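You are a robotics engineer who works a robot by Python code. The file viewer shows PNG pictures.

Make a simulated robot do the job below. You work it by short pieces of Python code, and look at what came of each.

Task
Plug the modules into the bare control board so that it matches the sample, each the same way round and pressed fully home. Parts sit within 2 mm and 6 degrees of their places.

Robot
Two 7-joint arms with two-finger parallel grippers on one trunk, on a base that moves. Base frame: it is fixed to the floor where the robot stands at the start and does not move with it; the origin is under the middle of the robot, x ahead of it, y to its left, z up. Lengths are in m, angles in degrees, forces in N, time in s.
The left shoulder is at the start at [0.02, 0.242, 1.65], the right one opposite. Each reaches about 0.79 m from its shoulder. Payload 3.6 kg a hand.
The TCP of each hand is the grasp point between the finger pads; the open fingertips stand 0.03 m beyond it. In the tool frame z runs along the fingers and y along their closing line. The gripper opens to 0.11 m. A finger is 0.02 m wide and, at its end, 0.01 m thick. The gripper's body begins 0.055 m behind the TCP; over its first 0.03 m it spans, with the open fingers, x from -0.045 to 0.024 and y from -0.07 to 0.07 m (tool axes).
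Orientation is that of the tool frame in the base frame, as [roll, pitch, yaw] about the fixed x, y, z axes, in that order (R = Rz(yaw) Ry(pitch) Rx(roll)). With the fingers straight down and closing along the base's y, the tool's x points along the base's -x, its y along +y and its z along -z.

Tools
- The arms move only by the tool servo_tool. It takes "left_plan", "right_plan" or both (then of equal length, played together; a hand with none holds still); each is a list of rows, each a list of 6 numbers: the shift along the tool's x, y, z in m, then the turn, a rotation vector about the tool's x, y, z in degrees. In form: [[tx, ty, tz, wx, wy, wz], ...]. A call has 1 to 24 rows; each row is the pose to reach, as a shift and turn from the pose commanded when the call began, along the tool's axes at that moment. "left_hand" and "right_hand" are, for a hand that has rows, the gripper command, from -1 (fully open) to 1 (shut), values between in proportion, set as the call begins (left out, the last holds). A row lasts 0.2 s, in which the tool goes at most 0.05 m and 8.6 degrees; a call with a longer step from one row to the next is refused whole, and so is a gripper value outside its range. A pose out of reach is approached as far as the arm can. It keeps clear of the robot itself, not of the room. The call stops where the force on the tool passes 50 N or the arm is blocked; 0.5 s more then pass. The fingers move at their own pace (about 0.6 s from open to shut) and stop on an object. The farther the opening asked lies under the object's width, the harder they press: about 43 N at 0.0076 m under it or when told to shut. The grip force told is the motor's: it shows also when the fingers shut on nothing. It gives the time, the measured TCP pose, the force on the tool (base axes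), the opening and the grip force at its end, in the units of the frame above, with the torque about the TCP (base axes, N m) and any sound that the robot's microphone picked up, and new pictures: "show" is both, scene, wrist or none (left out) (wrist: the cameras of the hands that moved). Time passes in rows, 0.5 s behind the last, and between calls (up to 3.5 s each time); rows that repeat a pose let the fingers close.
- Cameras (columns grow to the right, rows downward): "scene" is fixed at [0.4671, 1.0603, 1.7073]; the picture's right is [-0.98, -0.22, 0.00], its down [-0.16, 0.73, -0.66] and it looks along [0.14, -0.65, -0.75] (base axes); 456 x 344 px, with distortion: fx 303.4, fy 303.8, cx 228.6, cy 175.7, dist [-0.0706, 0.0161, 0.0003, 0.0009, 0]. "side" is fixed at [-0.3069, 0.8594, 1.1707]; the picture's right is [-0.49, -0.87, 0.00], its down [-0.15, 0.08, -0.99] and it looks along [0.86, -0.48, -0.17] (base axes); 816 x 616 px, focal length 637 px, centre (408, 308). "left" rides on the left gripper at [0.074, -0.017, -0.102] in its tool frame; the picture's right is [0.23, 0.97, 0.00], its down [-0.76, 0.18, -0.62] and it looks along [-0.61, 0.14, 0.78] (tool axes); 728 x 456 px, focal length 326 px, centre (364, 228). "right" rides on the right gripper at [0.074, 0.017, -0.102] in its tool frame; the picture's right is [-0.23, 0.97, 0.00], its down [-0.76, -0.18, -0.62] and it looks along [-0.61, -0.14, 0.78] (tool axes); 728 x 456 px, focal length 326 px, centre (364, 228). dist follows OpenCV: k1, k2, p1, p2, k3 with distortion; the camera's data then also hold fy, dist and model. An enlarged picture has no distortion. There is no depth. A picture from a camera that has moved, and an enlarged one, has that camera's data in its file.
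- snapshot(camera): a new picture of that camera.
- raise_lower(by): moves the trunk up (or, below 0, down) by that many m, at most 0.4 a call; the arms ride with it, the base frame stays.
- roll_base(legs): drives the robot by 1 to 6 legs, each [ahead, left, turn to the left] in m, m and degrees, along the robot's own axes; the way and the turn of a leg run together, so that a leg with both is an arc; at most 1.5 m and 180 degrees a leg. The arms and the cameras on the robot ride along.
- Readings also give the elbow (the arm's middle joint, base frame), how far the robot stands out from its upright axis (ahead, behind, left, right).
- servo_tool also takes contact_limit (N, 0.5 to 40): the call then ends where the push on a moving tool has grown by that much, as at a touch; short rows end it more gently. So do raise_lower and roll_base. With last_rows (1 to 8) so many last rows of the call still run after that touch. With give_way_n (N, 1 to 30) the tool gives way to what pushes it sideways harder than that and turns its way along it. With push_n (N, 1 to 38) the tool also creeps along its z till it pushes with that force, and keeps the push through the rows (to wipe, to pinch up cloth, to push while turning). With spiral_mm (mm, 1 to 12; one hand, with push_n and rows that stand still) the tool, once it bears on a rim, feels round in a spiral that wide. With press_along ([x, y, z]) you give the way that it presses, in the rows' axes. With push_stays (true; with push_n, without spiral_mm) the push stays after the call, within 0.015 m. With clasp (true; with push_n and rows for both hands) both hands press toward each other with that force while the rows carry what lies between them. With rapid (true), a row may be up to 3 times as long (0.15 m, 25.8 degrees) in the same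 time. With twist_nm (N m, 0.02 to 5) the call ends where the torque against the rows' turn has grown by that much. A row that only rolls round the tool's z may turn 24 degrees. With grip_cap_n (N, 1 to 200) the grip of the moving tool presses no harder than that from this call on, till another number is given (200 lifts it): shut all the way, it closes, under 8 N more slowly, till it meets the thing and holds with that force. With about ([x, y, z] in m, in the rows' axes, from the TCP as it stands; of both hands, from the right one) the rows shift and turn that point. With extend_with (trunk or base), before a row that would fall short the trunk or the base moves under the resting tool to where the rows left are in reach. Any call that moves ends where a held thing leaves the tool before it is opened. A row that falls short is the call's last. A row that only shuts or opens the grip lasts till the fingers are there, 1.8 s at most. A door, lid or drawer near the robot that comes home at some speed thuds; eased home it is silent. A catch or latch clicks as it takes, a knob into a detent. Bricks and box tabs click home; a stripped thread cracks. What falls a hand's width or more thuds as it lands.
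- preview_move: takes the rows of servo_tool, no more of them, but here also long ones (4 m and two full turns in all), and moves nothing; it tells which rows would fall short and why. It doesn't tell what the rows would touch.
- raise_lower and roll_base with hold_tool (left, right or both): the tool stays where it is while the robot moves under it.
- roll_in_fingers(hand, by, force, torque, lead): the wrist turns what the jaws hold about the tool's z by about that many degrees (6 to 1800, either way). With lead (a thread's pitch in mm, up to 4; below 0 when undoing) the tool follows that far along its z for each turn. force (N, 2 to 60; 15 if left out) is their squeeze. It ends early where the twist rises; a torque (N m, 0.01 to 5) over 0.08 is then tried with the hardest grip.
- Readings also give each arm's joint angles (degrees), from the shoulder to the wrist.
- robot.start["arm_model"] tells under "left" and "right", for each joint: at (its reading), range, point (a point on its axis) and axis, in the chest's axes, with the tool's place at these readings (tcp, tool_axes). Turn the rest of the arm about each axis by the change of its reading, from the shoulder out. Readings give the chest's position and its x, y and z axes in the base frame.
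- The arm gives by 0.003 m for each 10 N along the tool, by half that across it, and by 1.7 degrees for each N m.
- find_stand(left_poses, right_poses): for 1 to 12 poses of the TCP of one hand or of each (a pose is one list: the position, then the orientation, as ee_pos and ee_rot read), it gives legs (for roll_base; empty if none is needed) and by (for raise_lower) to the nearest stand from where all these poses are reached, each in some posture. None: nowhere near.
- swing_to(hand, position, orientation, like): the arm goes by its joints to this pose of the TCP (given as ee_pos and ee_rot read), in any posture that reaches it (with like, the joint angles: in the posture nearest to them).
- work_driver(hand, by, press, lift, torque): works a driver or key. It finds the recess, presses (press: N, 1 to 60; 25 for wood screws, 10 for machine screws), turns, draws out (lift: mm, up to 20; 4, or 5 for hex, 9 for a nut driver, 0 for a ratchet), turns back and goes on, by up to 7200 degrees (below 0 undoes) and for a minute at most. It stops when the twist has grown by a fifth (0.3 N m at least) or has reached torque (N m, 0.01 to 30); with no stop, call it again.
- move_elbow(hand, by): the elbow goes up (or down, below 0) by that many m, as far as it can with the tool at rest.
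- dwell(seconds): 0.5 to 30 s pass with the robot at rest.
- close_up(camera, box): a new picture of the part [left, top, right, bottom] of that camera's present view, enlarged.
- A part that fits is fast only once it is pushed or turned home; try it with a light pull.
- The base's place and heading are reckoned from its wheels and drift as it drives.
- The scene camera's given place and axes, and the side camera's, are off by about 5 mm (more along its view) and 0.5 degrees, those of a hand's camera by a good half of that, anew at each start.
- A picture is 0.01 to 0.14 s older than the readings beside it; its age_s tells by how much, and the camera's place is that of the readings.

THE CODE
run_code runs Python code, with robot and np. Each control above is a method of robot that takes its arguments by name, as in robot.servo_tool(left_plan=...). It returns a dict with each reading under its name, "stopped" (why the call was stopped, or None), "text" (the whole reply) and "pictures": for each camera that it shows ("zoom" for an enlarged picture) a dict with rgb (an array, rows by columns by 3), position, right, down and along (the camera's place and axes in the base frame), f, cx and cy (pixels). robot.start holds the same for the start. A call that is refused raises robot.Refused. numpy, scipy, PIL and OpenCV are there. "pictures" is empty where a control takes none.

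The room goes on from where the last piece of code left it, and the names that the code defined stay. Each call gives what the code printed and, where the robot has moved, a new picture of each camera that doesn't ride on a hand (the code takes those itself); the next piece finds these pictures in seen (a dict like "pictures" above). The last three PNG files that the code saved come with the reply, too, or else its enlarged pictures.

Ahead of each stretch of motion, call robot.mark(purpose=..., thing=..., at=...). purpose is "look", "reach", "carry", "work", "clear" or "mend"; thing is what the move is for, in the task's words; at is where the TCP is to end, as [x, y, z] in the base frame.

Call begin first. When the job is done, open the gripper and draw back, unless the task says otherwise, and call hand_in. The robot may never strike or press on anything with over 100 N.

Request:
begin()

```text
The code runs in /workdir/runs/start0.
time_s: 0.0
left_ee_pos: [0.4128, 0.1842, 1.171]
left_ee_rot: [-180.0, 0.0, 180.0]
left_contact_force: [0.2, 0.4, 0.4]
left_torque: [0.01, 0.01, -0.01]
left_gripper_width: 0.1099
left_finger_force: 0.1
left_joint angles: [16.1, 5.5, -17.9, 82.3, 50.1, -118.5, 57.0]
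left_elbow: [0.1326, 0.2593, 1.3597]
right_ee_pos: [0.3342, -0.0956, 1.1704]
right_ee_rot: [180.0, 0.1, 180.0]
right_contact_force: [-0.1, -0.2, 0.7]
right_torque: [0.03, 0.02, -0.01]
right_gripper_width: 0.1099
right_finger_force: 0.0
right_joint angles: [4.4, -3.1, -23.8, 94.2, 42.0, -123.6, 66.8]
right_elbow: [0.0701, -0.2135, 1.3434]
trunk travel left (down, up): [-0.763, 0.0]
robot x, y, heading: [0.0007, -0.0003, -0.1]
stands out: [0.47, 0.27, 0.324, 0.298]
chest position: [0.0003, 0.0002, 1.6497]
chest axes: [[1.0, 0.0, 0.0007], [0.0, 1.0, 0.0], [-0.0007, 0.0, 1.0]]
at 0 s; pictures: scene, side
```

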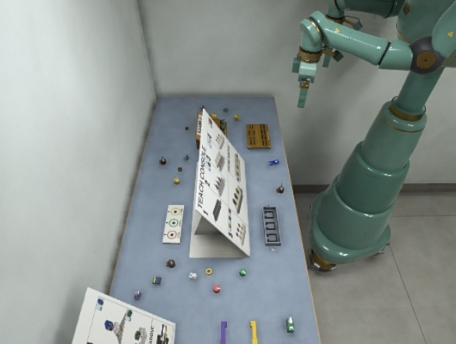

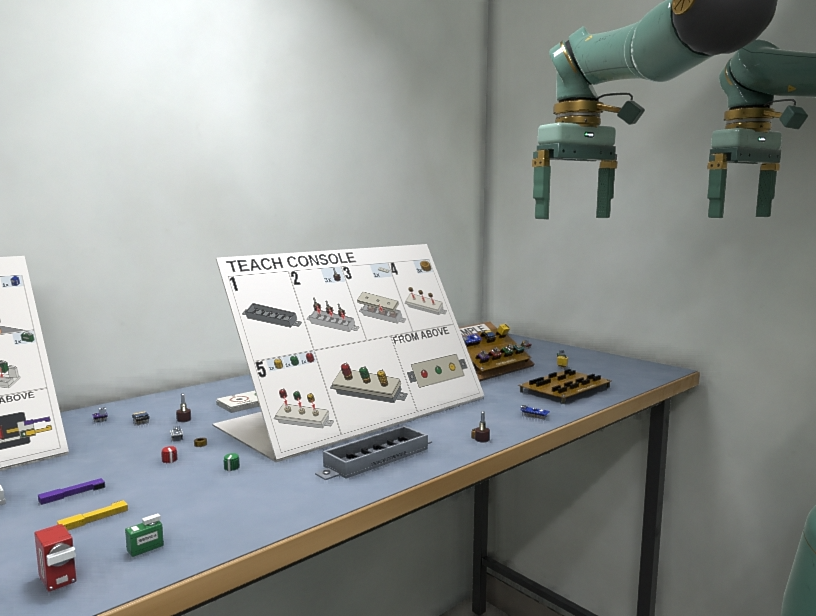

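```python
from PIL import Image
print(robot.start.keys())
print(robot.start['arm_model'])
def save(p,name):
    Image.fromarray(np.asarray(p['rgb']).astype(np.uint8)).save(name)
r=robot.close_up(camera='side',box=[440,300,640,440]); z1=r['pictures']['zoom']; save(z1,'a.png'); print(r['text'], {k:v for k,v in z1.items() if k!='rgb'}, z1['rgb'].shape)
r=robot.close_up(camera='scene',box=[150,90,300,200]); z2=r['pictures']['zoom']; save(z2,'b.png')
r=robot.snapshot(camera='right'); save(r['pictures']['right'],'c.png'); print(r['text'])
```

```text
dict_keys(['stopped', 'text', 'time_s', 'left_ee_pos', 'left_ee_rot', 'left_contact_force', 'left_torque', 'left_gripper_width', 'left_finger_force', 'left_joint angles', 'left_elbow', 'right_ee_pos', 'right_ee_rot', 'right_contact_force', 'right_torque', 'right_gripper_width', 'right_finger_force', 'right_joint angles', 'right_elbow', 'trunk travel left (down, up)', 'robot x, y, heading', 'stands out', 'chest position', 'chest axes', 'pictures', 'arm_model'])
{'left': {'at': [16.11, 5.53, -17.87, 82.34, 50.08, -118.46, 56.98], 'range': [[-66.0, 170.0], [-23.0, 147.0], [-147.0, 147.0], [2.0, 144.0], [-164.0, 164.0], [-164.0, 164.0], [-172.0, 172.0]], 'point': [[0.0195, 0.1736, 0.0003], [0.0195, 0.2416, 0.0003], [0.0454, 0.2507, -0.0892], [0.1327, 0.2628, -0.2912], [0.2247, 0.2401, -0.3099], [0.411, 0.1833, -0.2891], [0.411, 0.1833, -0.3441]], 'axis': [[0.0, -1.0, 0.0], [0.9607, 0.0, 0.2777], [-0.2764, -0.0964, 0.9562], [-0.2693, -0.9473, -0.1734], [-0.9511, 0.2899, -0.1064], [-0.7257, -0.4719, 0.5006], [0.0008, -0.0001, 1.0]], 'slides': [False, False, False, False, False, False, False], 'tcp': [0.4109, 0.1833, -0.4791], 'tool_axes': [[-1.0, 0.0, 0.0008], [0.0, 1.0, 0.0001], [-0.0008, 0.0001, -1.0]]}, 'right': {'at': [4.38, -3.1,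 -23.76, 94.21, 41.99, -123.65, 66.8], 'range': [[-66.0, 170.0], [-23.0, 147.0], [-147.0, 147.0], [2.0, 144.0], [-164.0, 164.0], [-164.0, 164.0], [-172.0, 172.0]], 'point': [[0.0195, -0.1737, 0.0003], [0.0195, -0.2418, 0.0002], [0.0267, -0.2367, -0.0929], [0.07, -0.2132, -0.3077], [0.1573, -0.1741, -0.3213], [0.3341, -0.0963, -0.289], [0.3341, -0.0963, -0.344]], 'axis': [[0.0, -1.0, 0.0], [-0.9971, 0.0, -0.0766], [0.0765, 0.0541, -0.9956], [0.4056, -0.9139, -0.0185], [0.9028, 0.3973, 0.1647], [0.7955, -0.3411, -0.5007], [-0.0007, 0.0001, -1.0]], 'slides': [False, False, False, False, False, False, False], 'tcp': [0.334, -0.0963, -0.479], 'tool_axes': [[-1.0, 0.0001, 0.0007], [0.0001, 1.0, 0.0001], [-0.0007, 0.0001, -1.0]]}}
4.08 times; it has an f, cx and cy of its own {'position': array([-0.3069,  0.8594,  1.1707]), 'right': array([-0.4886, -0.8725,  0.    ]), 'down': array([-0.1465,  0.082 , -0.9858]), 'along': array([ 0.8601, -0.4816, -0.1679]), 'f': 2600.1, 'cx': -130.6, 'cy': 55.0, 'age_s': 0.113} (616, 816, 3)
taken
at 0 s; pictures: a.png, b.png, c.png
```

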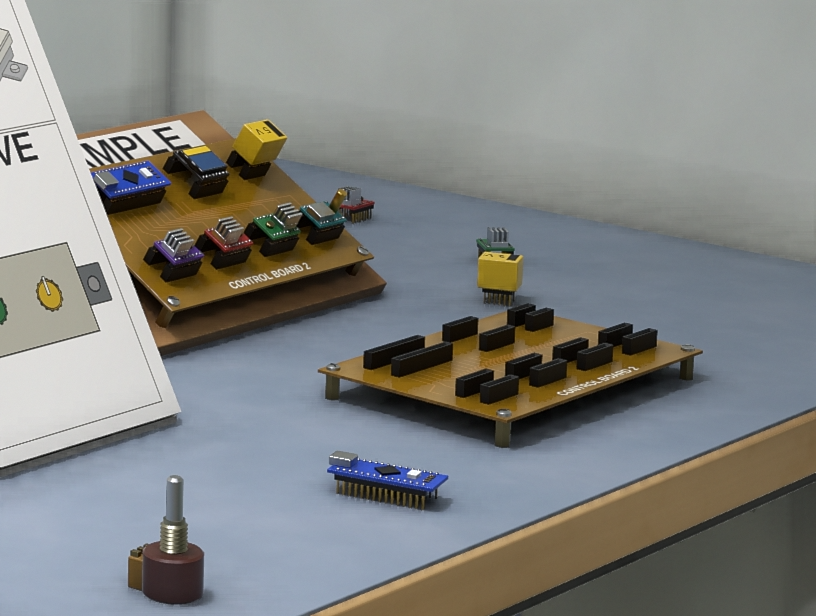

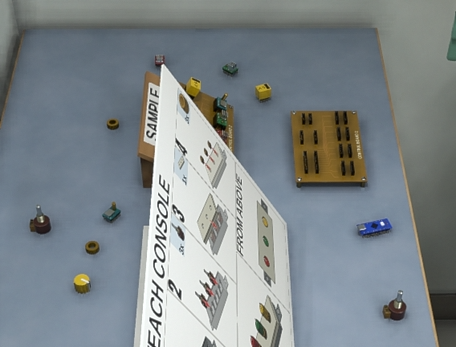

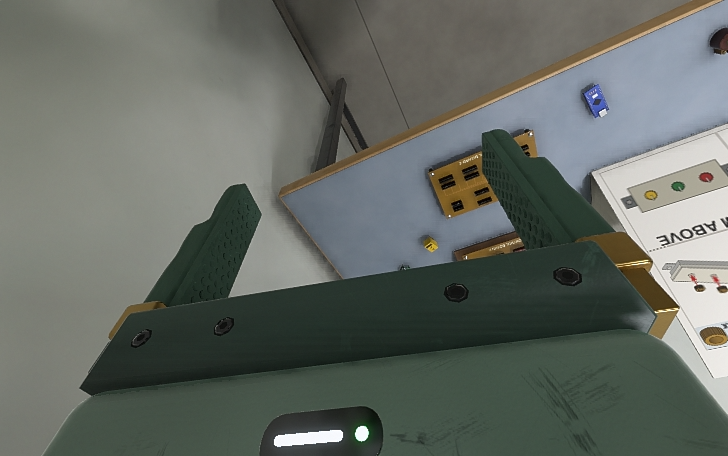

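```python
r=robot.snapshot(camera='left'); save(r['pictures']['left'],'c.png'); L0=r['pictures']['left']
r=robot.close_up(camera='scene',box=[110,190,320,344]); z2=r['pictures']['zoom']; save(z2,'b.png')
r=robot.close_up(camera='side',box=[60,370,280,490]); z1=r['pictures']['zoom']; save(z1,'a.png')
```

```text
at 0 s; pictures: c.png, b.png, a.png
```

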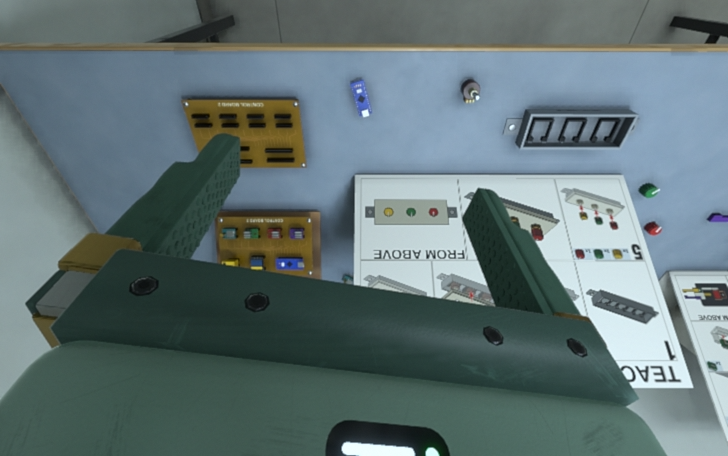

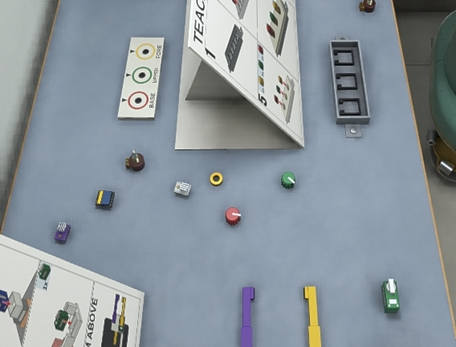

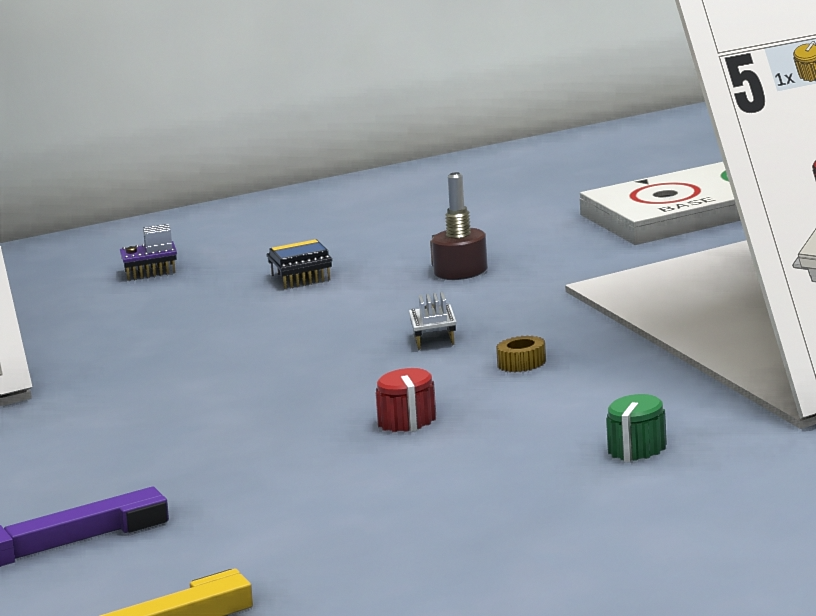

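```python
r=robot.close_up(camera='side',box=[450,315,550,390]); ZS=r['pictures']['zoom']; save(ZS,'a.png')
r=robot.close_up(camera='left',box=[205,200,335,281]); ZL=r['pictures']['zoom']; save(ZL,'b.png')
r=robot.close_up(camera='left',box=[175,88,315,176]); ZLb=r['pictures']['zoom']; save(ZLb,'c.png')
```

```text
at 0 s; pictures: a.png, b.png, c.png
```

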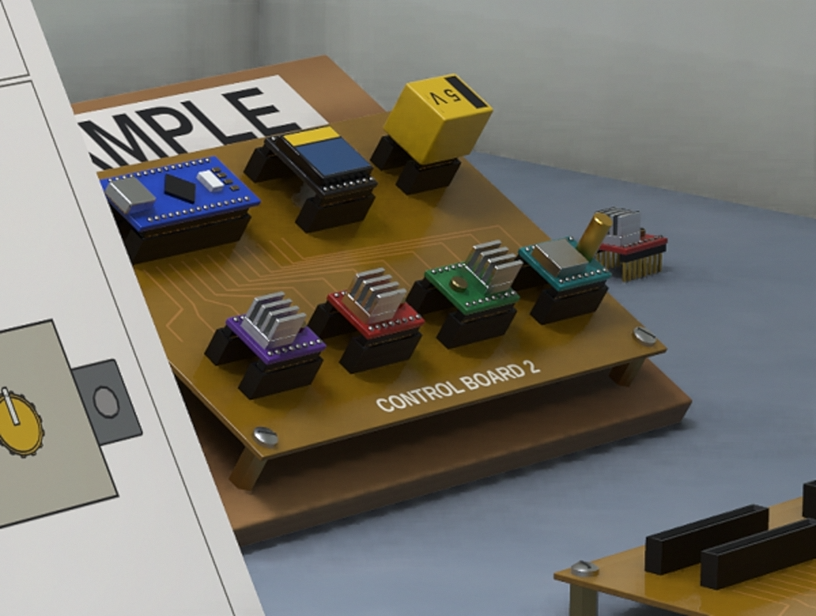

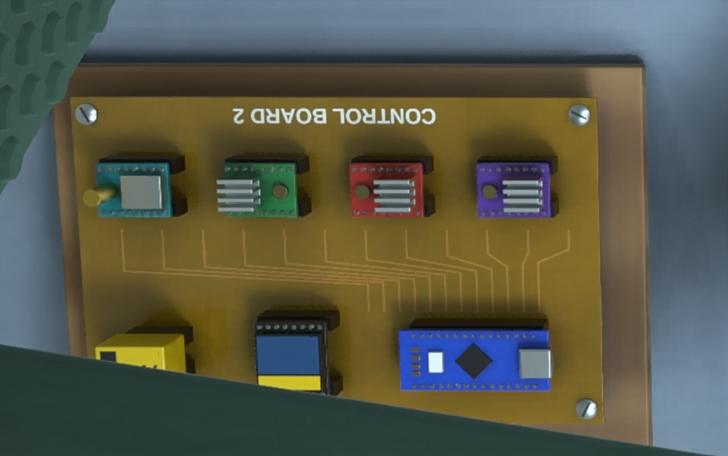

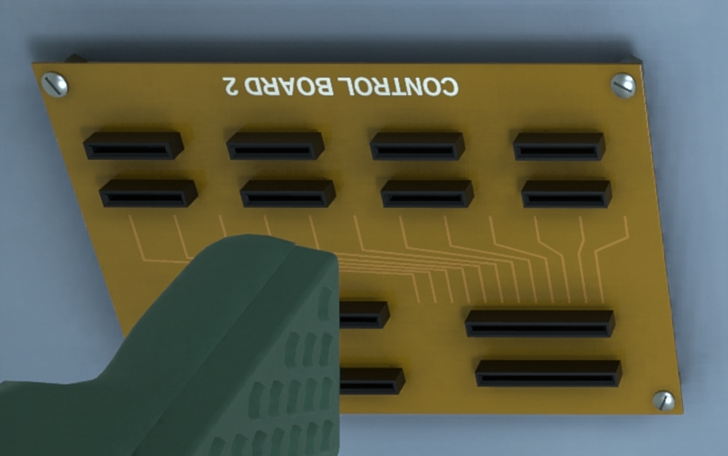

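```python
import cv2
from scipy.spatial.transform import Rotation as Rot
def ray(p,u,v):
    if 'dist' in p and p.get('dist') is not None:
        K=np.array([[p['f'],0,p['cx']],[0,p.get('fy',p['f']),p['cy']],[0,0,1]])
        x,y=cv2.undistortPoints(np.array([[[u,v]]],float),K,np.array(p['dist'],float))[0,0]
    else:
        x=(u-p['cx'])/p['f']; y=(v-p['cy'])/p['f']
    d=np.array(p['along'])+x*np.array(p['right'])+y*np.array(p['down'])
    return np.array(p['position'],float), d/np.linalg.norm(d)
def atz(p,u,v,z):
    o,d=ray(p,u,v); return o+d*(z-o[2])/d[2]
def tri(obs):
    A=np.zeros((3,3));b=np.zeros(3);R=[]
    for p,u,v in obs:
        o,d=ray(p,u,v);M=np.eye(3)-np.outer(d,d);A+=M;b+=M@o;R.append((o,M))
    X=np.linalg.solve(A,b)
    return X,[round(float(np.linalg.norm(M@(X-o))),4) for o,M in R]
def proj(p,X):
    d=np.array(X)-np.array(p['position'])
    z=d@np.array(p['along'])
    return np.stack([p['cx']+p['f']*(d@np.array(p['right']))/z,p['cy']+p['f']*(d@np.array(p['down']))/z],-1)
np.set_printoptions(precision=4,suppress=True,linewidth=160)
def zoom(cam,box,name=None):
    p=robot.close_up(camera=cam,box=[int(round(b)) for b in box])['pictures']['zoom']
    if name: save(p,name)
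    return p
ZSb=zoom('side',[510,345,620,428],'a.png')
ZC=zoom('scene',[190,98,280,166],'b.png')
ZR=zoom('right',[385,120,625,280],'c.png')
for p in (ZSb,ZC,ZR,ZLb,L0): print({k:v for k,v in p.items() if k!='rgb'})
```

```text
{'position': array([-0.3069,  0.8594,  1.1707]), 'right': array([-0.4886, -0.8725,  0.    ]), 'down': array([-0.1465,  0.082 , -0.9858]), 'along': array([ 0.8601, -0.4816, -0.1679]), 'f': 4727.5, 'cx': -756.7, 'cy': -274.3, 'age_s': 0.113}
{'position': array([0.4671, 1.0603, 1.7073]), 'right': array([-0.9765, -0.2154,  0.    ]), 'down': array([-0.1611,  0.7304, -0.6637]), 'along': array([ 0.1429, -0.6482, -0.748 ]), 'f': 1527.4, 'cx': 195.5, 'cy': 394.2, 'age_s': 0.065}
{'position': array([ 0.2603, -0.0794,  1.2749]), 'right': array([ 0.2272,  0.9738, -0.0011]), 'down': array([ 0.7617, -0.177 ,  0.6232]), 'along': array([ 0.6067, -0.1424, -0.782 ]), 'f': 928.3, 'cx': -37.8, 'cy': 307.8, 'age_s': 0.042}
{'position': array([0.3382, 0.167 , 1.2724]), 'right': array([-0.2271,  0.9738, -0.0011]), 'down': array([0.7617, 0.1782, 0.623 ]), 'along': array([ 0.6069,  0.1406, -0.7822]), 'f': 1687.7, 'cx': 980.6, 'cy': 725.5, 'age_s': 0.039}
{'position': array([0.3382, 0.167 , 1.2724]), 'right': array([-0.2271,  0.9738, -0.0011]), 'down': array([0.7617, 0.1782, 0.623 ]), 'along': array([ 0.6069,  0.1406, -0.7822]), 'f': 325.7, 'cx': 364.0, 'cy': 228.0, 'age_s': 0.039}
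at 0 s; pictures: a.png, b.png, c.png
```

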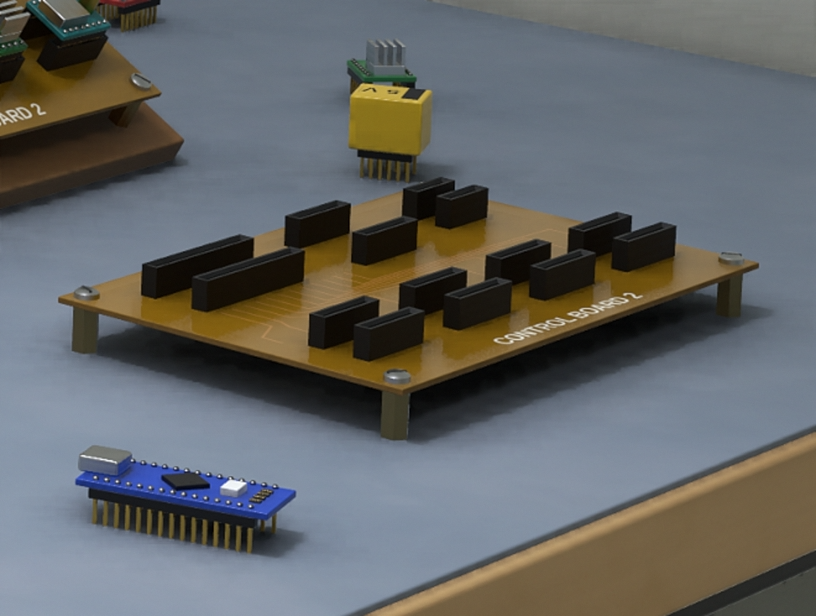

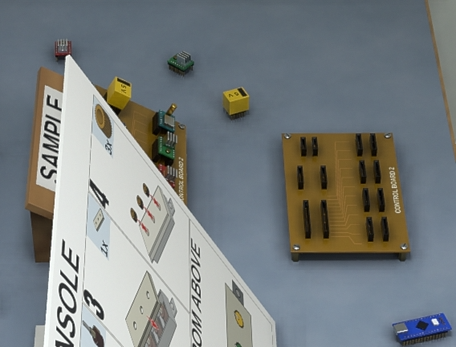

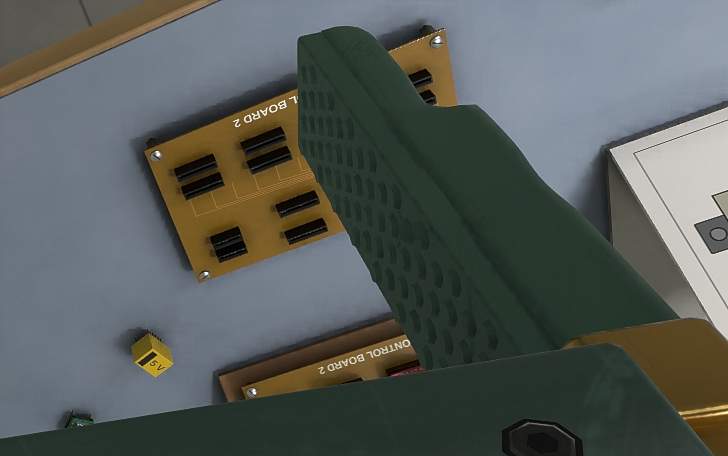

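```python
# screws: NL (near,left +y), NR, FL, FR
print('NL',tri([(ZSb,397,375),(ZC,404,246.5),(ZR,437,42),(ZLb,623,85)]))
print('NR',tri([(ZSb,731,257),(ZC,388,136),(ZR,156,155),(ZLb,54,84)]))
print('FL',tri([(ZSb,86,291),(ZC,296,247),(ZLb,664,400)]))
print('FR',tri([(ZC,287,137),(ZR,204,275)]))
print('NL hands',tri([(ZR,437,42),(ZLb,623,85)]),tri([(ZR,156,155),(ZLb,54,84)]))
print('foot',tri([(ZSb,395,437),(ZC,402.5,258)]),tri([(ZSb,85,351),(ZC,295.5,259)]))
Z1=zoom('scene',[150,145,210,190],'a.png')
Z2=zoom('scene',[125,250,205,310],'b.png')
Z3=zoom('scene',[190,98,250,143],'c.png')
```

```text
NL (array([0.4945, 0.1064, 0.8345]), [0.0049, 0.0047, 0.0027, 0.0034])
NR (array([ 0.5271, -0.0355,  0.834 ]), [0.0057, 0.0047, 0.003, 0.0038])
FL (array([0.5833, 0.1262, 0.8348]), [0.0047, 0.0038, 0.0038])
FR (array([ 0.6174, -0.0156,  0.8311]), [0.0038, 0.0038])
NL hands (array([0.4964, 0.1093, 0.8283]), [0.0014, 0.0014]) (array([ 0.5298, -0.0342,  0.8271]), [0.0016, 0.0016])
foot (array([0.4989, 0.0967, 0.8154]), [0.0016, 0.0016]) (array([0.5873, 0.118 , 0.8159]), [0.0016, 0.0016])
at 0 s; pictures: a.png, b.png, c.png
```

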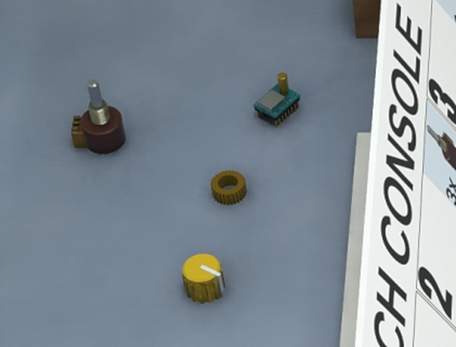

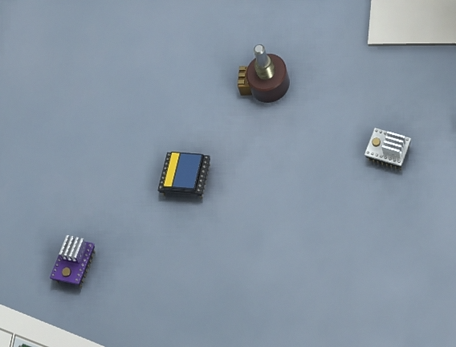

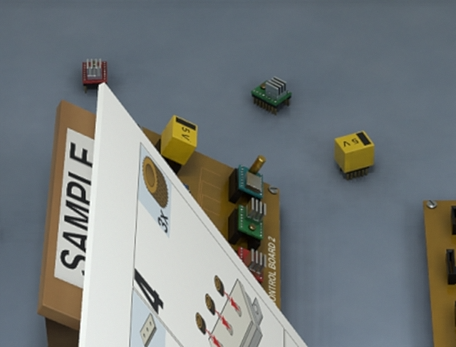

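```python
zt=0.815
S0=robot.start['pictures']['scene']; D0=robot.start['pictures']['side']
print({k:v for k,v in S0.items() if k!='rgb'})
for n,(p,u,v,h) in dict(teal=(Z1,277,102,.011),purple=(Z2,73,262,.011),disp=(Z2,185,172,.012),white=(Z2,387,146,.011),pot2=(Z2,267,78,.01),red=(Z3,95,73,.011),green=(Z3,271,95,.011),yellow=(Z3,354,142,.025),blue=(ZC,421,328,.011),nut=(Z1,228,183,.006),knob=(Z1,202,268,.015),pot=(Z1,103,130,.01)).items():
    print(n,atz(p,u,v,zt+h))
print('card top L',tri([(S0,194.5,207),(D0,217,258)]))
print('card top R',tri([(S0,203.5,109),(D0,428,244)]))
print('card bot L',tri([(S0,249.5,256),(D0,275,460)]))
print('card bot R',tri([(S0,245,161),(D0,484,398)]))
print('card back L',tri([(S0,189.5,257),(D0,212,424)]))
print('card2 top R',tri([(S0,88,288),(D0,24,256)]))
print('card2 bot R',tri([(S0,176,323),(D0,68,452)]))
for uv in [(156,97),(274,97),(319,340),(110,290)]: print('table',atz(S0,*uv,zt))
print('sample',atz(Z3,62,101,0.88),atz(Z3,39,311,0.88))
print(tri([(Z3,62,101),(ZS,327,56)]))
```

```text
{'position': array([0.4671, 1.0603, 1.7073]), 'right': array([-0.9765, -0.2154,  0.    ]), 'down': array([-0.1611,  0.7304, -0.6637]), 'along': array([ 0.1429, -0.6482, -0.748 ]), 'f': 303.4, 'cx': 228.6, 'cy': 175.7, 'fy': 303.8, 'dist': array([-0.0706,  0.0161,  0.0003,  0.0009,  0.    ]), 'model': 'radial', 'age_s': 0.065}
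teal [0.8258 0.2391 0.826 ]
purple [0.7946 0.8092 0.826 ]
disp [0.7553 0.7523 0.827 ]
white [0.6542 0.7148 0.826 ]
pot2 [0.7312 0.6913 0.825 ]
red [ 0.8562 -0.1113  0.826 ]
green [ 0.7405 -0.1128  0.826 ]
yellow [ 0.676  -0.0587  0.84  ]
blue [0.4741 0.1883 0.826 ]
nut [0.8346 0.2978 0.821 ]
knob [0.825  0.3644 0.83  ]
pot [0.9111 0.2786 0.825 ]
card top L (array([0.6466, 0.6456, 1.0868]), [0.0018, 0.0018])
card top R (array([0.7357, 0.2352, 1.0845]), [0.0039, 0.0039])
card bot L (array([0.4985, 0.6138, 0.8217]), [0.0026, 0.0026])
card bot R (array([0.5888, 0.1999, 0.8193]), [0.0014, 0.0014])
card back L (array([0.6831, 0.6579, 0.8219]), [0.0021, 0.0021])
card2 top R (array([0.8056, 0.8943, 1.0875]), [0.0008, 0.0008])
card2 bot R (array([0.6605, 0.8586, 0.8241]), [0.003, 0.003])
table [ 1.1211 -0.1624  0.815 ]
table [ 0.526  -0.2914  0.815 ]
table [0.2717 0.8133 0.815 ]
table [0.8862 0.8097 0.815 ]
sample [ 0.844  -0.0084  0.88  ] [0.8035 0.1747 0.88  ]
(array([0.8362, 0.0093, 0.897 ]), [0.0028, 0.0028])
at 0 s; pictures: none, as the robot has not moved
```

```python
zoom('scene',[280,0,456,280],'a.png')
def P(x,y,z,yaw): return [x,y,z,180,0,yaw]
def fs(**k):
    r=robot.find_stand(**k); print({a:b for a,b in r.items() if a!='pictures'})
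fs(right_poses=[P(.474,.188,.85,193)])
fs(right_poses=[P(.556,.046,.865,283)])
fs(right_poses=[P(.856,-.111,.85,283)])
fs(right_poses=[P(.826,.239,.85,243)])
fs(right_poses=[P(.474,.188,.85,193),P(.556,.046,.865,283),P(.856,-.111,.85,283),P(.826,.239,.85,243)])
fs(left_poses=[P(.795,.809,.85,283)])
fs(right_poses=[P(.795,.809,.85,283)])
fs(left_poses=[P(.795,.809,.85,283)],right_poses=[P(.755,.752,.85,283)])
```

```text
{'stopped': None, 'text': 'legs: [[0.075, 0.075, 0.0]]\nby: -0.6', 'legs': [[0.075, 0.075, 0.0]], 'by': -0.6}
{'stopped': None, 'text': 'legs: [[0.075, 0.075, 0.0]]\nby: -0.5', 'legs': [[0.075, 0.075, 0.0]], 'by': -0.5}
{'stopped': None, 'text': 'legs: [[0.3, 0.15, 0.0]]\nby: -0.5', 'legs': [[0.3, 0.15, 0.0]], 'by': -0.5}
{'stopped': None, 'text': 'legs: [[0.3, 0.225, 0.0], [0.0, 0.0, 15.0]]\nby: -0.5', 'legs': [[0.3, 0.225, 0.0], [0.0, 0.0, 15.0]], 'by': -0.5}
{'stopped': None, 'text': 'legs: [[0.3, 0.075, 0.0], [0.0, 0.0, 60.0]]\nby: -0.3', 'legs': [[0.3, 0.075, 0.0], [0.0, 0.0, 60.0]], 'by': -0.3}
{'stopped': None, 'text': 'legs: [[0.225, 0.45, 0.0], [0.0, 0.0, -15.0]]\nby: -0.5', 'legs': [[0.225, 0.45, 0.0], [0.0, 0.0, -15.0]], 'by': -0.5}
{'stopped': None, 'text': 'legs: [[0.225, 0.525, 0.0], [0.0, 0.0, 60.0]]\nby: -0.5', 'legs': [[0.225, 0.525, 0.0], [0.0, 0.0, 60.0]], 'by': -0.5}
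{'stopped': None, 'text': 'legs: None\nby: None', 'legs': None, 'by': None}
at 0 s; pictures: scene, side, a.png
```

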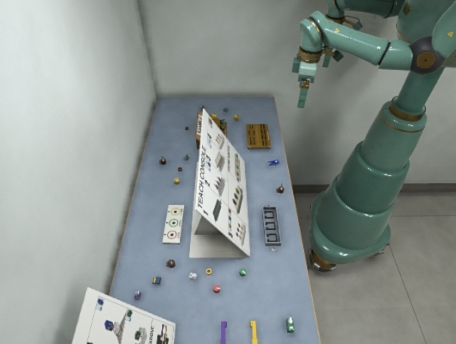

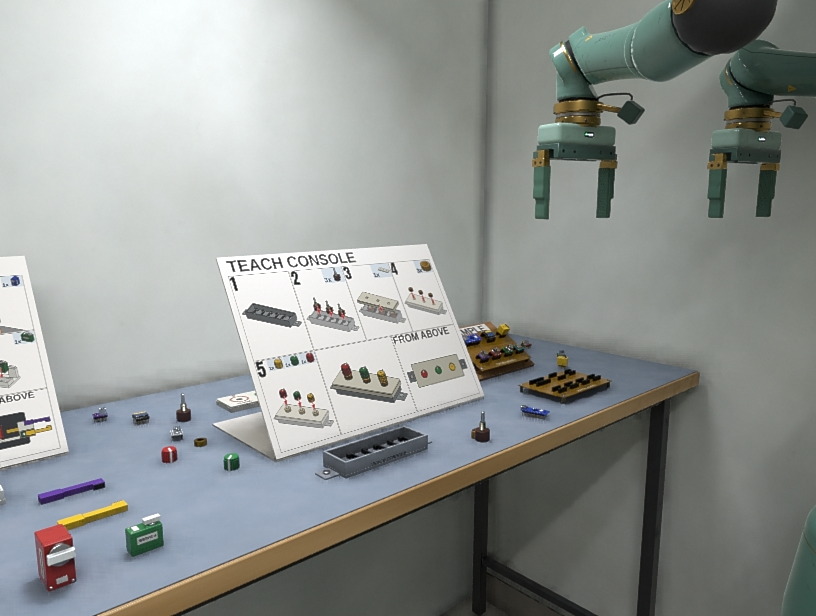

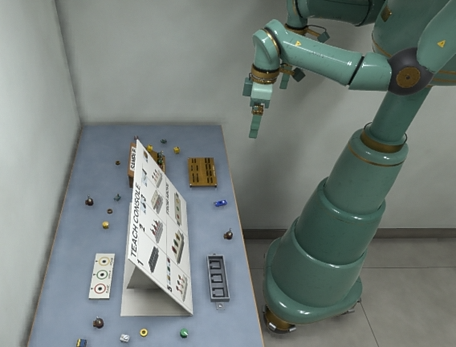

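```python
r=robot.preview_move(right_plan=[[-0.1,0.1,0.1,0,0,0],[-0.15,0.25,0.3,0,0,0]]); print({a:b for a,b in r.items() if a!='pictures'})
zoom('side',[500,0,816,238],'a.png')
zoom('side',[515,110,675,230],'b.png')
zoom('scene',[270,0,390,120],'c.png')
TH=np.radians(12.9); EA=np.array([np.cos(TH),np.sin(TH),0]); EL=np.array([-np.sin(TH),np.cos(TH),0])
def al(X): X=np.array(X,float); return np.array([X[:2]@EA[:2],X[:2]@EL[:2],X[2] if len(X)>2 else 0])
def xy(a,l,z=0): return a*EA+l*EL+np.array([0,0,z])
for uv in [(296,193),(325,193),(410,192),(450,191)]: print('floor line',al(atz(S0,*uv,0)))
for uv in [(156,97),(274,97),(300,240),(319,340),(110,290),(135,185)]: print('table',al(atz(S0,*uv,zt)))
print(al(tri([(S0,274.5,97),(D0,699,371)])[0]))
def ang(p,a,b,z):
    d=al(atz(p,*b,z))-al(atz(p,*a,z)); return round(np.degrees(np.arctan2(d[1],d[0])),1), round(np.linalg.norm(d),4)
print('teal toward antenna',ang(Z1,(275,118),(300,95),.826))
print('purple toward sink',ang(Z2,(79,284),(95,243),.826))
print('disp rows',ang(Z2,(202,194),(210,156),.826))
print('blue toward usb',ang(ZC,(451,329),(397,342),.826))
print('green toward sink',ang(Z3,(252,94),(276,105),.826))
print('yellow toward stripe',ang(Z3,(344,153),(374,143),.84))
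```

```text
{'stopped': None, 'text': "right hand would fall short: row 1, 2 (row 1: the arm would meet the robot's body; short by 0.029 m and 0.0 degrees; the last pose is in reach with the trunk moved by -0.55 m; with extend_with the robot looks for a place from which the rows are in reach)", 'right hand would fall short': "row 1, 2 (row 1: the arm would meet the robot's body; short by 0.029 m and 0.0 degrees; the last pose is in reach with the trunk moved by -0.55 m; with extend_with the robot looks for a place from which the rows are in reach)"}
floor line [ 0.197 -0.416  0.   ]
floor line [-0.0135 -0.4138  0.    ]
floor line [-0.6505 -0.4155 -0.    ]
floor line [-0.9657 -0.421   0.    ]
table [ 1.0565 -0.4086  0.815 ]
table [ 0.4477 -0.4015  0.815 ]
table [0.4503 0.4251 0.815 ]
table [0.4464 0.7321 0.815 ]
table [1.0446 0.5914 0.815 ]
table [1.0469 0.1824 0.815 ]
[ 0.4425 -0.4069  0.8152]
teal toward antenna (np.float64(-124.8), np.float64(0.0213))
purple toward sink (np.float64(-101.7), np.float64(0.0213))
disp rows (np.float64(-93.7), np.float64(0.0208))
blue toward usb (np.float64(17.4), np.float64(0.0468))
green toward sink (np.float64(142.6), np.float64(0.0192))
yellow toward stripe (np.float64(-152.4), np.float64(0.021))
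at 0 s; pictures: scene, side, a.png, b.png, c.png
```

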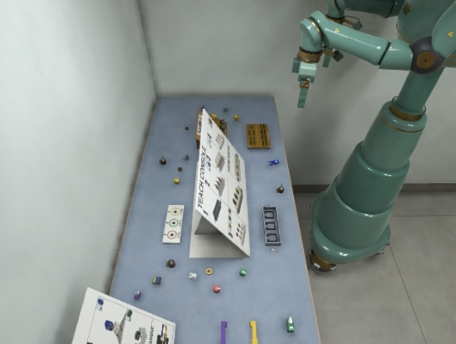

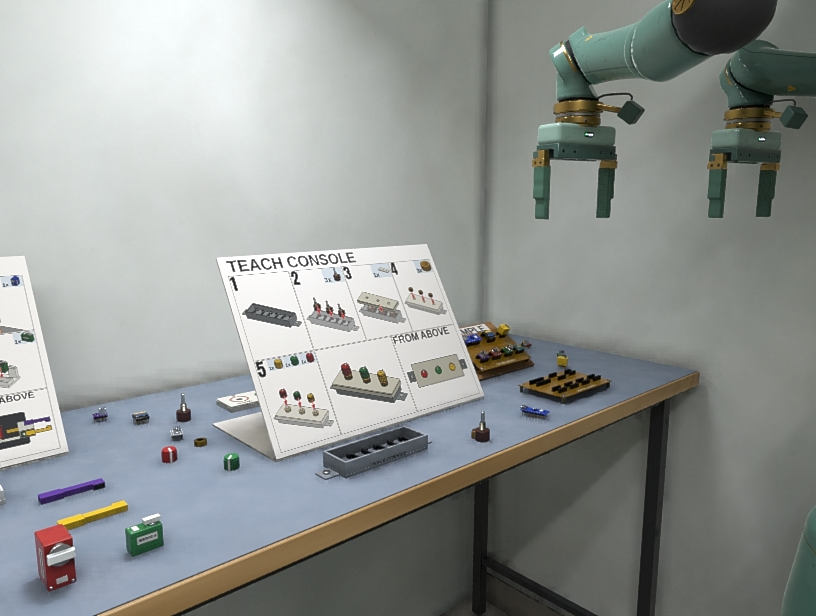

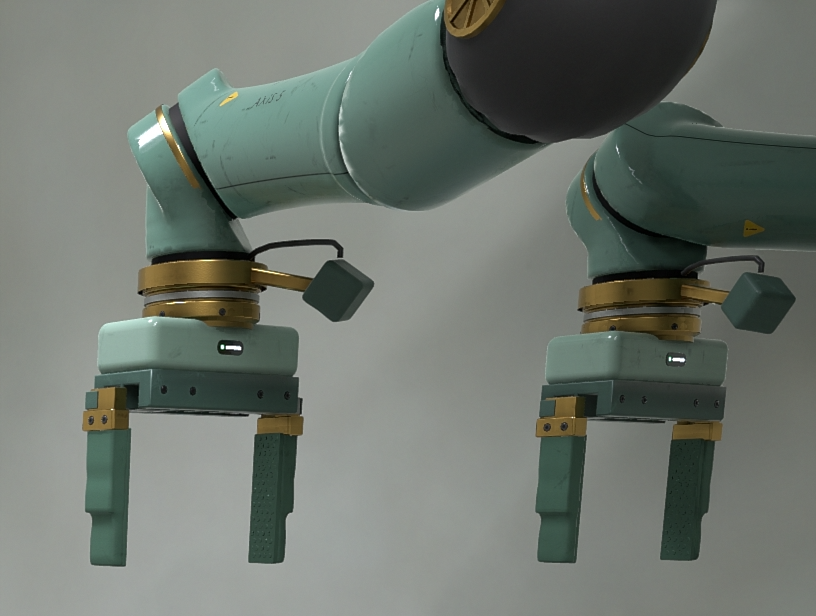

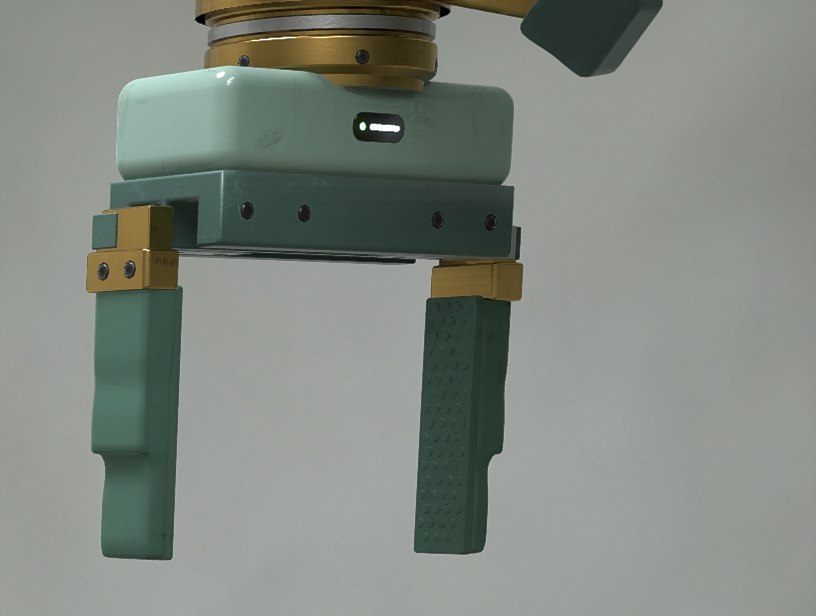

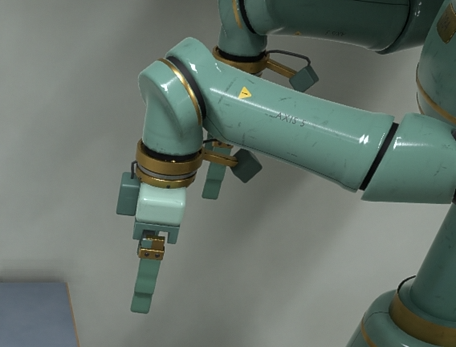

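```python
FT0=[zoom('right',[180,165,300,240],'a.png'),zoom('right',[440,115,560,190],'b.png')]
p=zoom('side',[505,330,585,390]); 
q=zoom('scene',[192,99,236,132])
im=Image.new('RGB',(816+456,616)); im.paste(Image.fromarray(p['rgb']),(0,0)); im.paste(Image.fromarray(q['rgb']),(816,0)); im.save('c.png')
ST=robot.start
def Rm(rpy): return Rot.from_euler('xyz',rpy,degrees=True).as_matrix()
R0=Rm(ST['right_ee_rot']); p0=np.array(ST['right_ee_pos'])
print(ST['right_ee_rot'],ST['right_ee_pos'])
for f,s in zip(FT0,(-1,1)):
    print(f['rgb'].shape,f['f'],[proj(f,p0+R0@np.array([x,s*.055,.03])) for x in (-.01,.01)])
f=FT0[0]; print(R0.T@(f['position']-p0), R0.T@f['right'],R0.T@f['down'],R0.T@f['along'])
```

```text
[180.0, 0.1, 180.0] [0.3342, -0.0956, 1.1704]
(456, 728, 3) 1975.9 [array([520.6627, 296.4008]), array([415.6251,  94.0501])]
(456, 728, 3) 1975.9 [array([286.9494, 335.2293]), array([287.5127,  86.8642])]
[ 0.0737  0.0162 -0.1046] [-0.2272  0.9738  0.0015] [-0.7628 -0.177  -0.6219] [-0.6053 -0.1424  0.7831]
at 0 s; pictures: a.png, b.png, c.png
```

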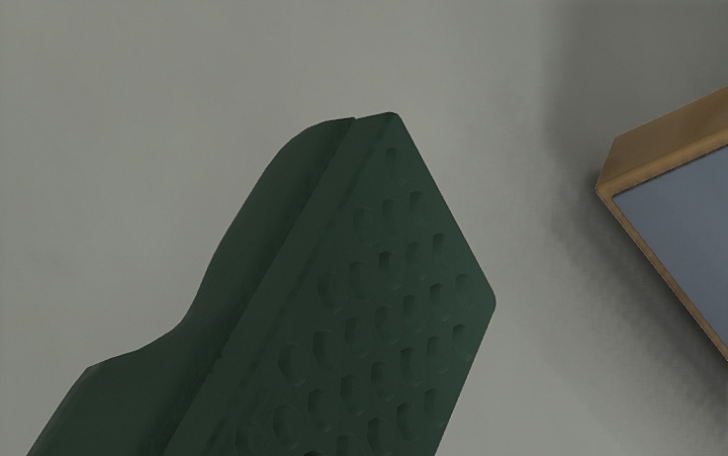

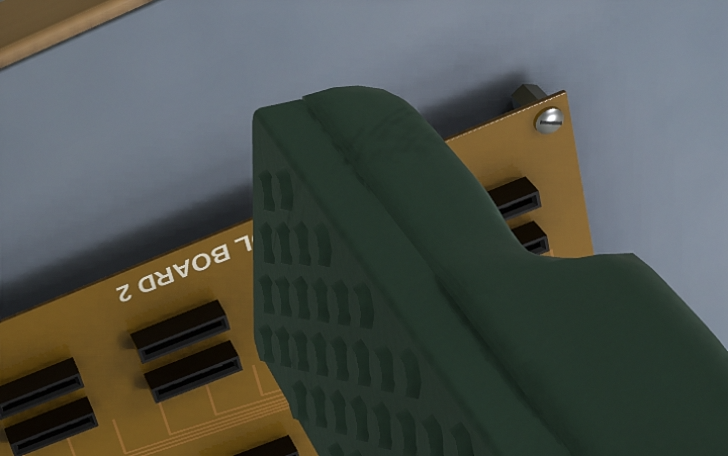

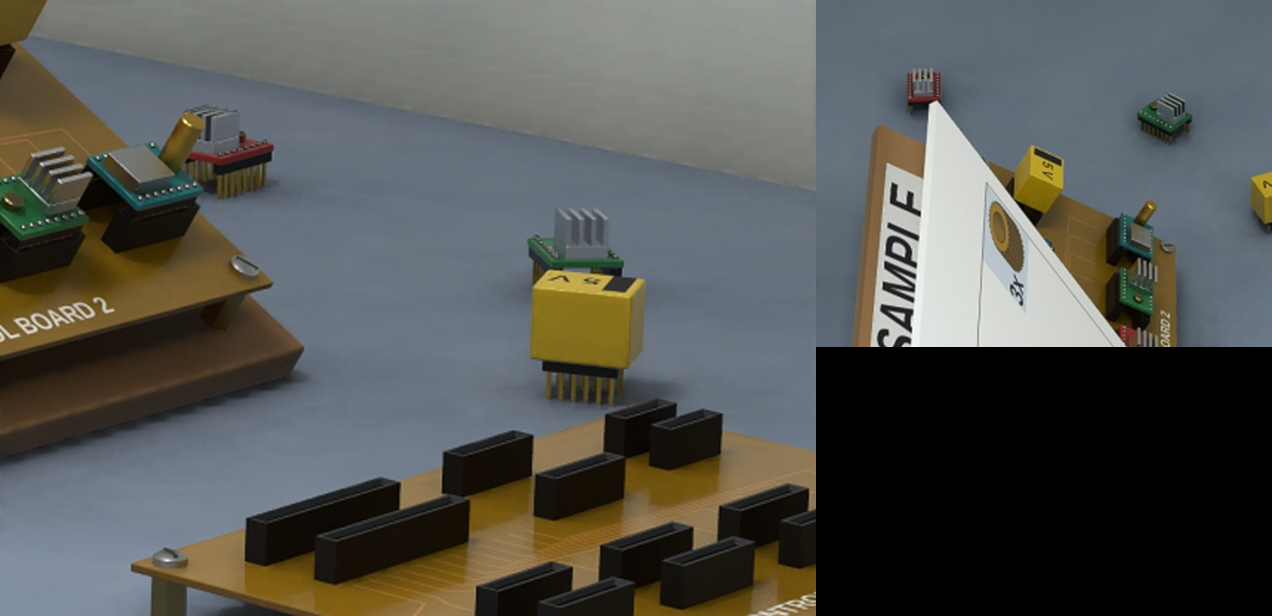

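```python
AM=ST['arm_model']
def fk(q,hand='right'):
    m=AM[hand]; R=np.eye(3); t=np.zeros(3); pts=[];axs=[]
    for i in range(7):
        p=np.array(m['point'][i]);a=np.array(m['axis'][i]);a=a/np.linalg.norm(a)
        pts.append(R@p+t);axs.append(R@a)
        Ri=Rot.from_rotvec(a*np.radians(q[i]-m['at'][i])).as_matrix()
        t=R@(p-Ri@p)+t; R=R@Ri
    return R@np.array(m['tcp'])+t, R@np.array(m['tool_axes']).T, np.array(pts),np.array(axs)
def Rz(d): return Rot.from_euler('z',d,degrees=True).as_matrix()
RD=np.diag([-1.,1,-1])
def ik(pt,Rt,q,hand='right',bias=0.0,n=200):
    q=np.array(q,float);rg=np.array(AM[hand]['range']);q0=np.array(AM[hand]['at'])
    for k in range(n):
        p,R,pts,axs=fk(q,hand)
        e=np.r_[pt-p,0.3*Rot.from_matrix(Rt@R.T).as_rotvec()]
        J=np.vstack([np.cross(axs,p-pts).T,0.3*axs.T])
        Ji=J.T@np.linalg.inv(J@J.T+1e-5*np.eye(6))
        dq=Ji@e+(np.eye(7)-Ji@J)@(np.radians(q0-q)*np.array([1,1,1,0,0,0,0]))*bias
        s=np.abs(dq).max()
        q=np.clip(q+np.degrees(dq)*min(1,.08/max(s,1e-9)),rg[:,0],rg[:,1])
        if s<1e-4: break
    return q,np.linalg.norm(e)
def teststand(a,l,hd,z,T,bias=0.05):
    Rb=Rz(hd);b=np.array([a,l,z]);q=AM['right']['at']
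    print('shoulder',Rb@np.array([.02,-.242,0])+b)
    for n,(ta,tl,tz,ps) in T:
        q,e=ik(Rb.T@(np.array([ta,tl,tz])-b),Rb.T@Rz(ps)@RD,q,bias=bias)
        pts=fk(q)[2]
        print(n,np.round(q),round(e,4),'elbow',Rb@pts[3]+b)
T=[('blueHi',(.504,.077,.90,17)),('blue',(.504,.077,.853,17)),('blueI',(.578,-.04,.872,90)),('yel',(.646,-.209,.855,28)),('yelI',(.578,-.135,.875,90)),('green',(.697,-.276,.853,-37)),('greenI',(.53,-.1,.872,90)),('mid',(.7,-.2,.93,0)),('red',(.81,-.3,.853,-90)),('redI',(.53,-.065,.872,-90))]
teststand(.105,-.043,67,1.32,T)
teststand(.13,.037,45,1.30,T)
teststand(.10,0.0,60,1.28,T)
```

```text
shoulder [ 0.3356 -0.1191  1.32  ]
blueHi [ -12.   14.    7.  121.   71. -142.  107.] 0.0 elbow [ 0.3933 -0.1807  1.0184]
blue [ -13.   15.    4.  113.   59. -124.   96.] 0.0 elbow [ 0.3962 -0.1907  1.0212]
blueI [ -25.   15.   29.  117.   68. -124.    2.] 0.0 elbow [ 0.38   -0.2499  1.0388]
yel [ -38.   18.   51.  102.   73. -106.   31.] 0.0 elbow [ 0.3792 -0.3156  1.0798]
yelI [ -36.    9.   43.  120.   70. -118.  -14.] 0.0 elbow [ 0.3373 -0.2957  1.0611]
green [-41.  27.  55.  85.  78. -97.  83.] 0.0 elbow [ 0.4207 -0.3332  1.1076]
greenI [ -37.    6.   34.  126.   64. -118.   -6.] 0.0 elbow [ 0.3148 -0.2936  1.0604]
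mid [ -27.   23.   61.  102.   85. -133.   69.] 0.0 elbow [ 0.4271 -0.2814  1.0681]
red [-38.  59.  25.  44. 104. -72. 115.] 0.0 elbow [ 0.5578 -0.2936  1.1848]
redI [ -27.   -1.   35.  125.   60. -127.  172.] 0.0054 elbow [ 0.2985 -0.2361  1.0317]
shoulder [ 0.3153 -0.12    1.3   ]
blueHi [  -4.    9.   -7.  121.   76. -157.  107.] 0.0 elbow [ 0.3494 -0.1463  0.9899]
blue [  -6.   10.   -9.  114.   60. -135.   91.] 0.0 elbow [ 0.3474 -0.1609  0.9913]
blueI [ -13.   17.   14.  117.   71. -136.    2.] 0.0 elbow [ 0.3557 -0.2164  1.0048]
yel [ -20.   24.   38.  101.   73. -120.   29.] 0.0 elbow [ 0.3645 -0.2753  1.0325]
yelI [ -22.   15.   31.  119.   73. -133.  -15.] 0.0 elbow [ 0.317  -0.2498  1.0149]
green [ -19.   35.   41.   84.   74. -111.   81.] 0.0 elbow [ 0.4091 -0.2997  1.0614]
greenI [ -26.   10.   24.  127.   68. -133.   -9.] 0.0 elbow [ 0.2843 -0.2455  1.0147]
mid [  -8.   30.   41.   99.   87. -144.   71.] 0.0 elbow [ 0.4271 -0.2539  1.04  ]
red [  8.  60.  -3.  38.  90. -84. 114.] 0.0 elbow [ 0.5419 -0.2741  1.1488]
redI [ -20.    4.   21.  126.   64. -139.  172.] 0.0033 elbow [ 0.2817 -0.1997  0.9989]
shoulder [ 0.3196 -0.1037  1.28  ]
blueHi [  -0.  -16.   26.  127.   59. -164.   84.] 0.0115 elbow [ 0.2666 -0.0441  0.9772]
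blue [ -12.   14.    5.  120.   69. -139.   99.] 0.0 elbow [ 0.3683 -0.1702  0.9779]
blueI [ -20.   15.   31.  122.   78. -141.    6.] 0.0 elbow [ 0.3611 -0.2182  0.9915]
yel [ -30.   20.   55.  104.   78. -122.   32.] 0.0 elbow [ 0.3664 -0.2814  1.0263]
yelI [ -29.   11.   47.  123.   80. -136.  -11.] 0.0 elbow [ 0.3223 -0.2577  1.0072]
green [ -33.   30.   59.   86.   79. -112.   83.] 0.0 elbow [ 0.409  -0.3025  1.055 ]
greenI [ -32.    6.   39.  131.   75. -135.   -4.] 0.0 elbow [ 0.2919 -0.2551  1.0071]
mid [ -18.   28.   62.  102.   95. -152.   76.] 0.0 elbow [ 0.4308 -0.2463  1.0244]
red [-29.  62.  28.  43.  99. -83. 116.] 0.0 elbow [ 0.5412 -0.2817  1.1486]
redI [ -19.   -5.   41.  130.   70. -148.  172.] 0.0082 elbow [ 0.274  -0.1702  0.9773]
at 0 s; pictures: none, as the robot has not moved
```

```python
T=[('blueHi',(.504,.077,.92,17)),('blue',(.504,.077,.853,17)),('blueI',(.578,-.04,.872,90)),('yel',(.646,-.209,.855,28)),('yelI',(.578,-.135,.875,90)),('green',(.697,-.276,.853,-37)),('greenI',(.53,-.1,.872,90)),('greenH',(.53,-.1,.91,90)),('mid',(.7,-.2,.93,0)),('red',(.81,-.3,.853,-90)),('redI',(.53,-.065,.872,-90))]
teststand(.072,0.0,65,1.33,T)
teststand(.07,0.04,60,1.33,T)
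teststand(.07,0.04,60,1.33,T,bias=0)
```

```text
shoulder [ 0.2998 -0.0841  1.33  ]
blueHi [ -14.   14.   15.  122.   76. -145.  101.] 0.0 elbow [ 0.3577 -0.1602  1.0318]
blue [ -16.   17.    9.  111.   59. -119.   86.] 0.0 elbow [ 0.3627 -0.1756  1.0372]
blueI [ -25.   17.   33.  111.   68. -119.   -8.] 0.0 elbow [ 0.3547 -0.224   1.0551]
yel [ -37.   25.   51.   90.   74. -100.   22.] 0.0 elbow [ 0.3727 -0.2857  1.1014]
yelI [ -35.   14.   47.  111.   71. -113.  -23.] 0.0 elbow [ 0.3201 -0.266   1.0757]
green [-41.  37.  50.  69.  82. -87.  73.] 0.0 elbow [ 0.4257 -0.2999  1.1409]
greenI [ -37.    9.   39.  119.   66. -114.  -16.] 0.0 elbow [ 0.291  -0.2629  1.0727]
greenH [ -35.    7.   44.  126.   74. -127.  -10.] 0.0 elbow [ 0.2865 -0.2529  1.0663]
mid [ -27.   30.   61.   90.   82. -123.   58.] 0.0 elbow [ 0.417  -0.2557  1.0956]
red [ -3.  61.  30.   7.  81. -75.  92.] 0.021 elbow [ 0.56   -0.187   1.1897]
redI [  -5.  -23. -145.    2. -159.  134. -172.] 1.0048 elbow [ 0.1538 -0.0716  1.0531]
shoulder [ 0.2896 -0.0637  1.33  ]
blueHi [ -14.   14.   15.  123.   76. -145.   96.] 0.0 elbow [ 0.3374 -0.1464  1.0318]
blue [ -17.   17.   10.  112.   59. -119.   81.] 0.0 elbow [ 0.3413 -0.1623  1.0373]
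blueI [ -24.   19.   33.  109.   68. -119.  -12.] 0.0 elbow [ 0.34   -0.2047  1.0549]
yel [ -34.   28.   49.   86.   74. -100.   18.] 0.0 elbow [ 0.3674 -0.2635  1.1016]
yelI [ -33.   16.   46.  108.   72. -114.  -27.] 0.0 elbow [ 0.3094 -0.2425  1.0735]
green [-38.  43.  45.  63.  83. -85.  67.] 0.0 elbow [ 0.4271 -0.2779  1.1475]
greenI [ -35.   11.   40.  117.   67. -114.  -21.] 0.0 elbow [ 0.276  -0.2386  1.0704]
greenH [ -33.    9.   45.  124.   75. -128.  -15.] 0.0 elbow [ 0.273  -0.2282  1.0638]
mid [ -24.   34.   58.   85.   81. -122.   53.] 0.0 elbow [ 0.4135 -0.2357  1.0995]
red [ -2.  60.  34.  12.  74. -78.  92.] 0.0375 elbow [ 0.5403 -0.1856  1.1876]
redI [ -32.   12.   35.  118.   66. -117.  165.] 0.0 elbow [ 0.2888 -0.2249  1.0614]
shoulder [ 0.2896 -0.0637  1.33  ]
blueHi [  -8.   -2.   25.  123.   65. -152.   82.] 0.0 elbow [ 0.2791 -0.0799  1.0174]
blue [ -14.    5.   18.  112.   53. -124.   71.] 0.0 elbow [ 0.2975 -0.1249  1.023 ]
blueI [ -32.   31.   25.  109.   72. -107.   -6.] 0.0 elbow [ 0.3801 -0.2488  1.0941]
yel [ -34.   28.   50.   86.   74. -100.   18.] 0.0 elbow [ 0.367  -0.2625  1.1007]
yelI [ -44.   27.   39.  108.   75. -101.  -22.] 0.0 elbow [ 0.3392 -0.2896  1.1186]
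green [-25.  35.  59.  63.  69. -99.  64.] 0.0 elbow [ 0.4164 -0.2397  1.1041]
greenI [ -45.   23.   32.  117.   69. -102.  -14.] 0.0 elbow [ 0.3158 -0.288   1.1127]
greenH [ -48.   25.   36.  124.   76. -108.   -7.] 0.0 elbow [ 0.3237 -0.3011  1.1282]
mid [ -35.   40.   52.   85.   86. -111.   55.] 0.0 elbow [ 0.4199 -0.2712  1.1349]
red [ -2.  60.  33.  12.  75. -78.  93.] 0.0375 elbow [ 0.5404 -0.1851  1.1874]
redI [ -39.   23.   28.  118.   68. -107.  172.] 0.0 elbow [ 0.3251 -0.2669  1.0941]
at 0 s; pictures: none, as the robot has not moved
```

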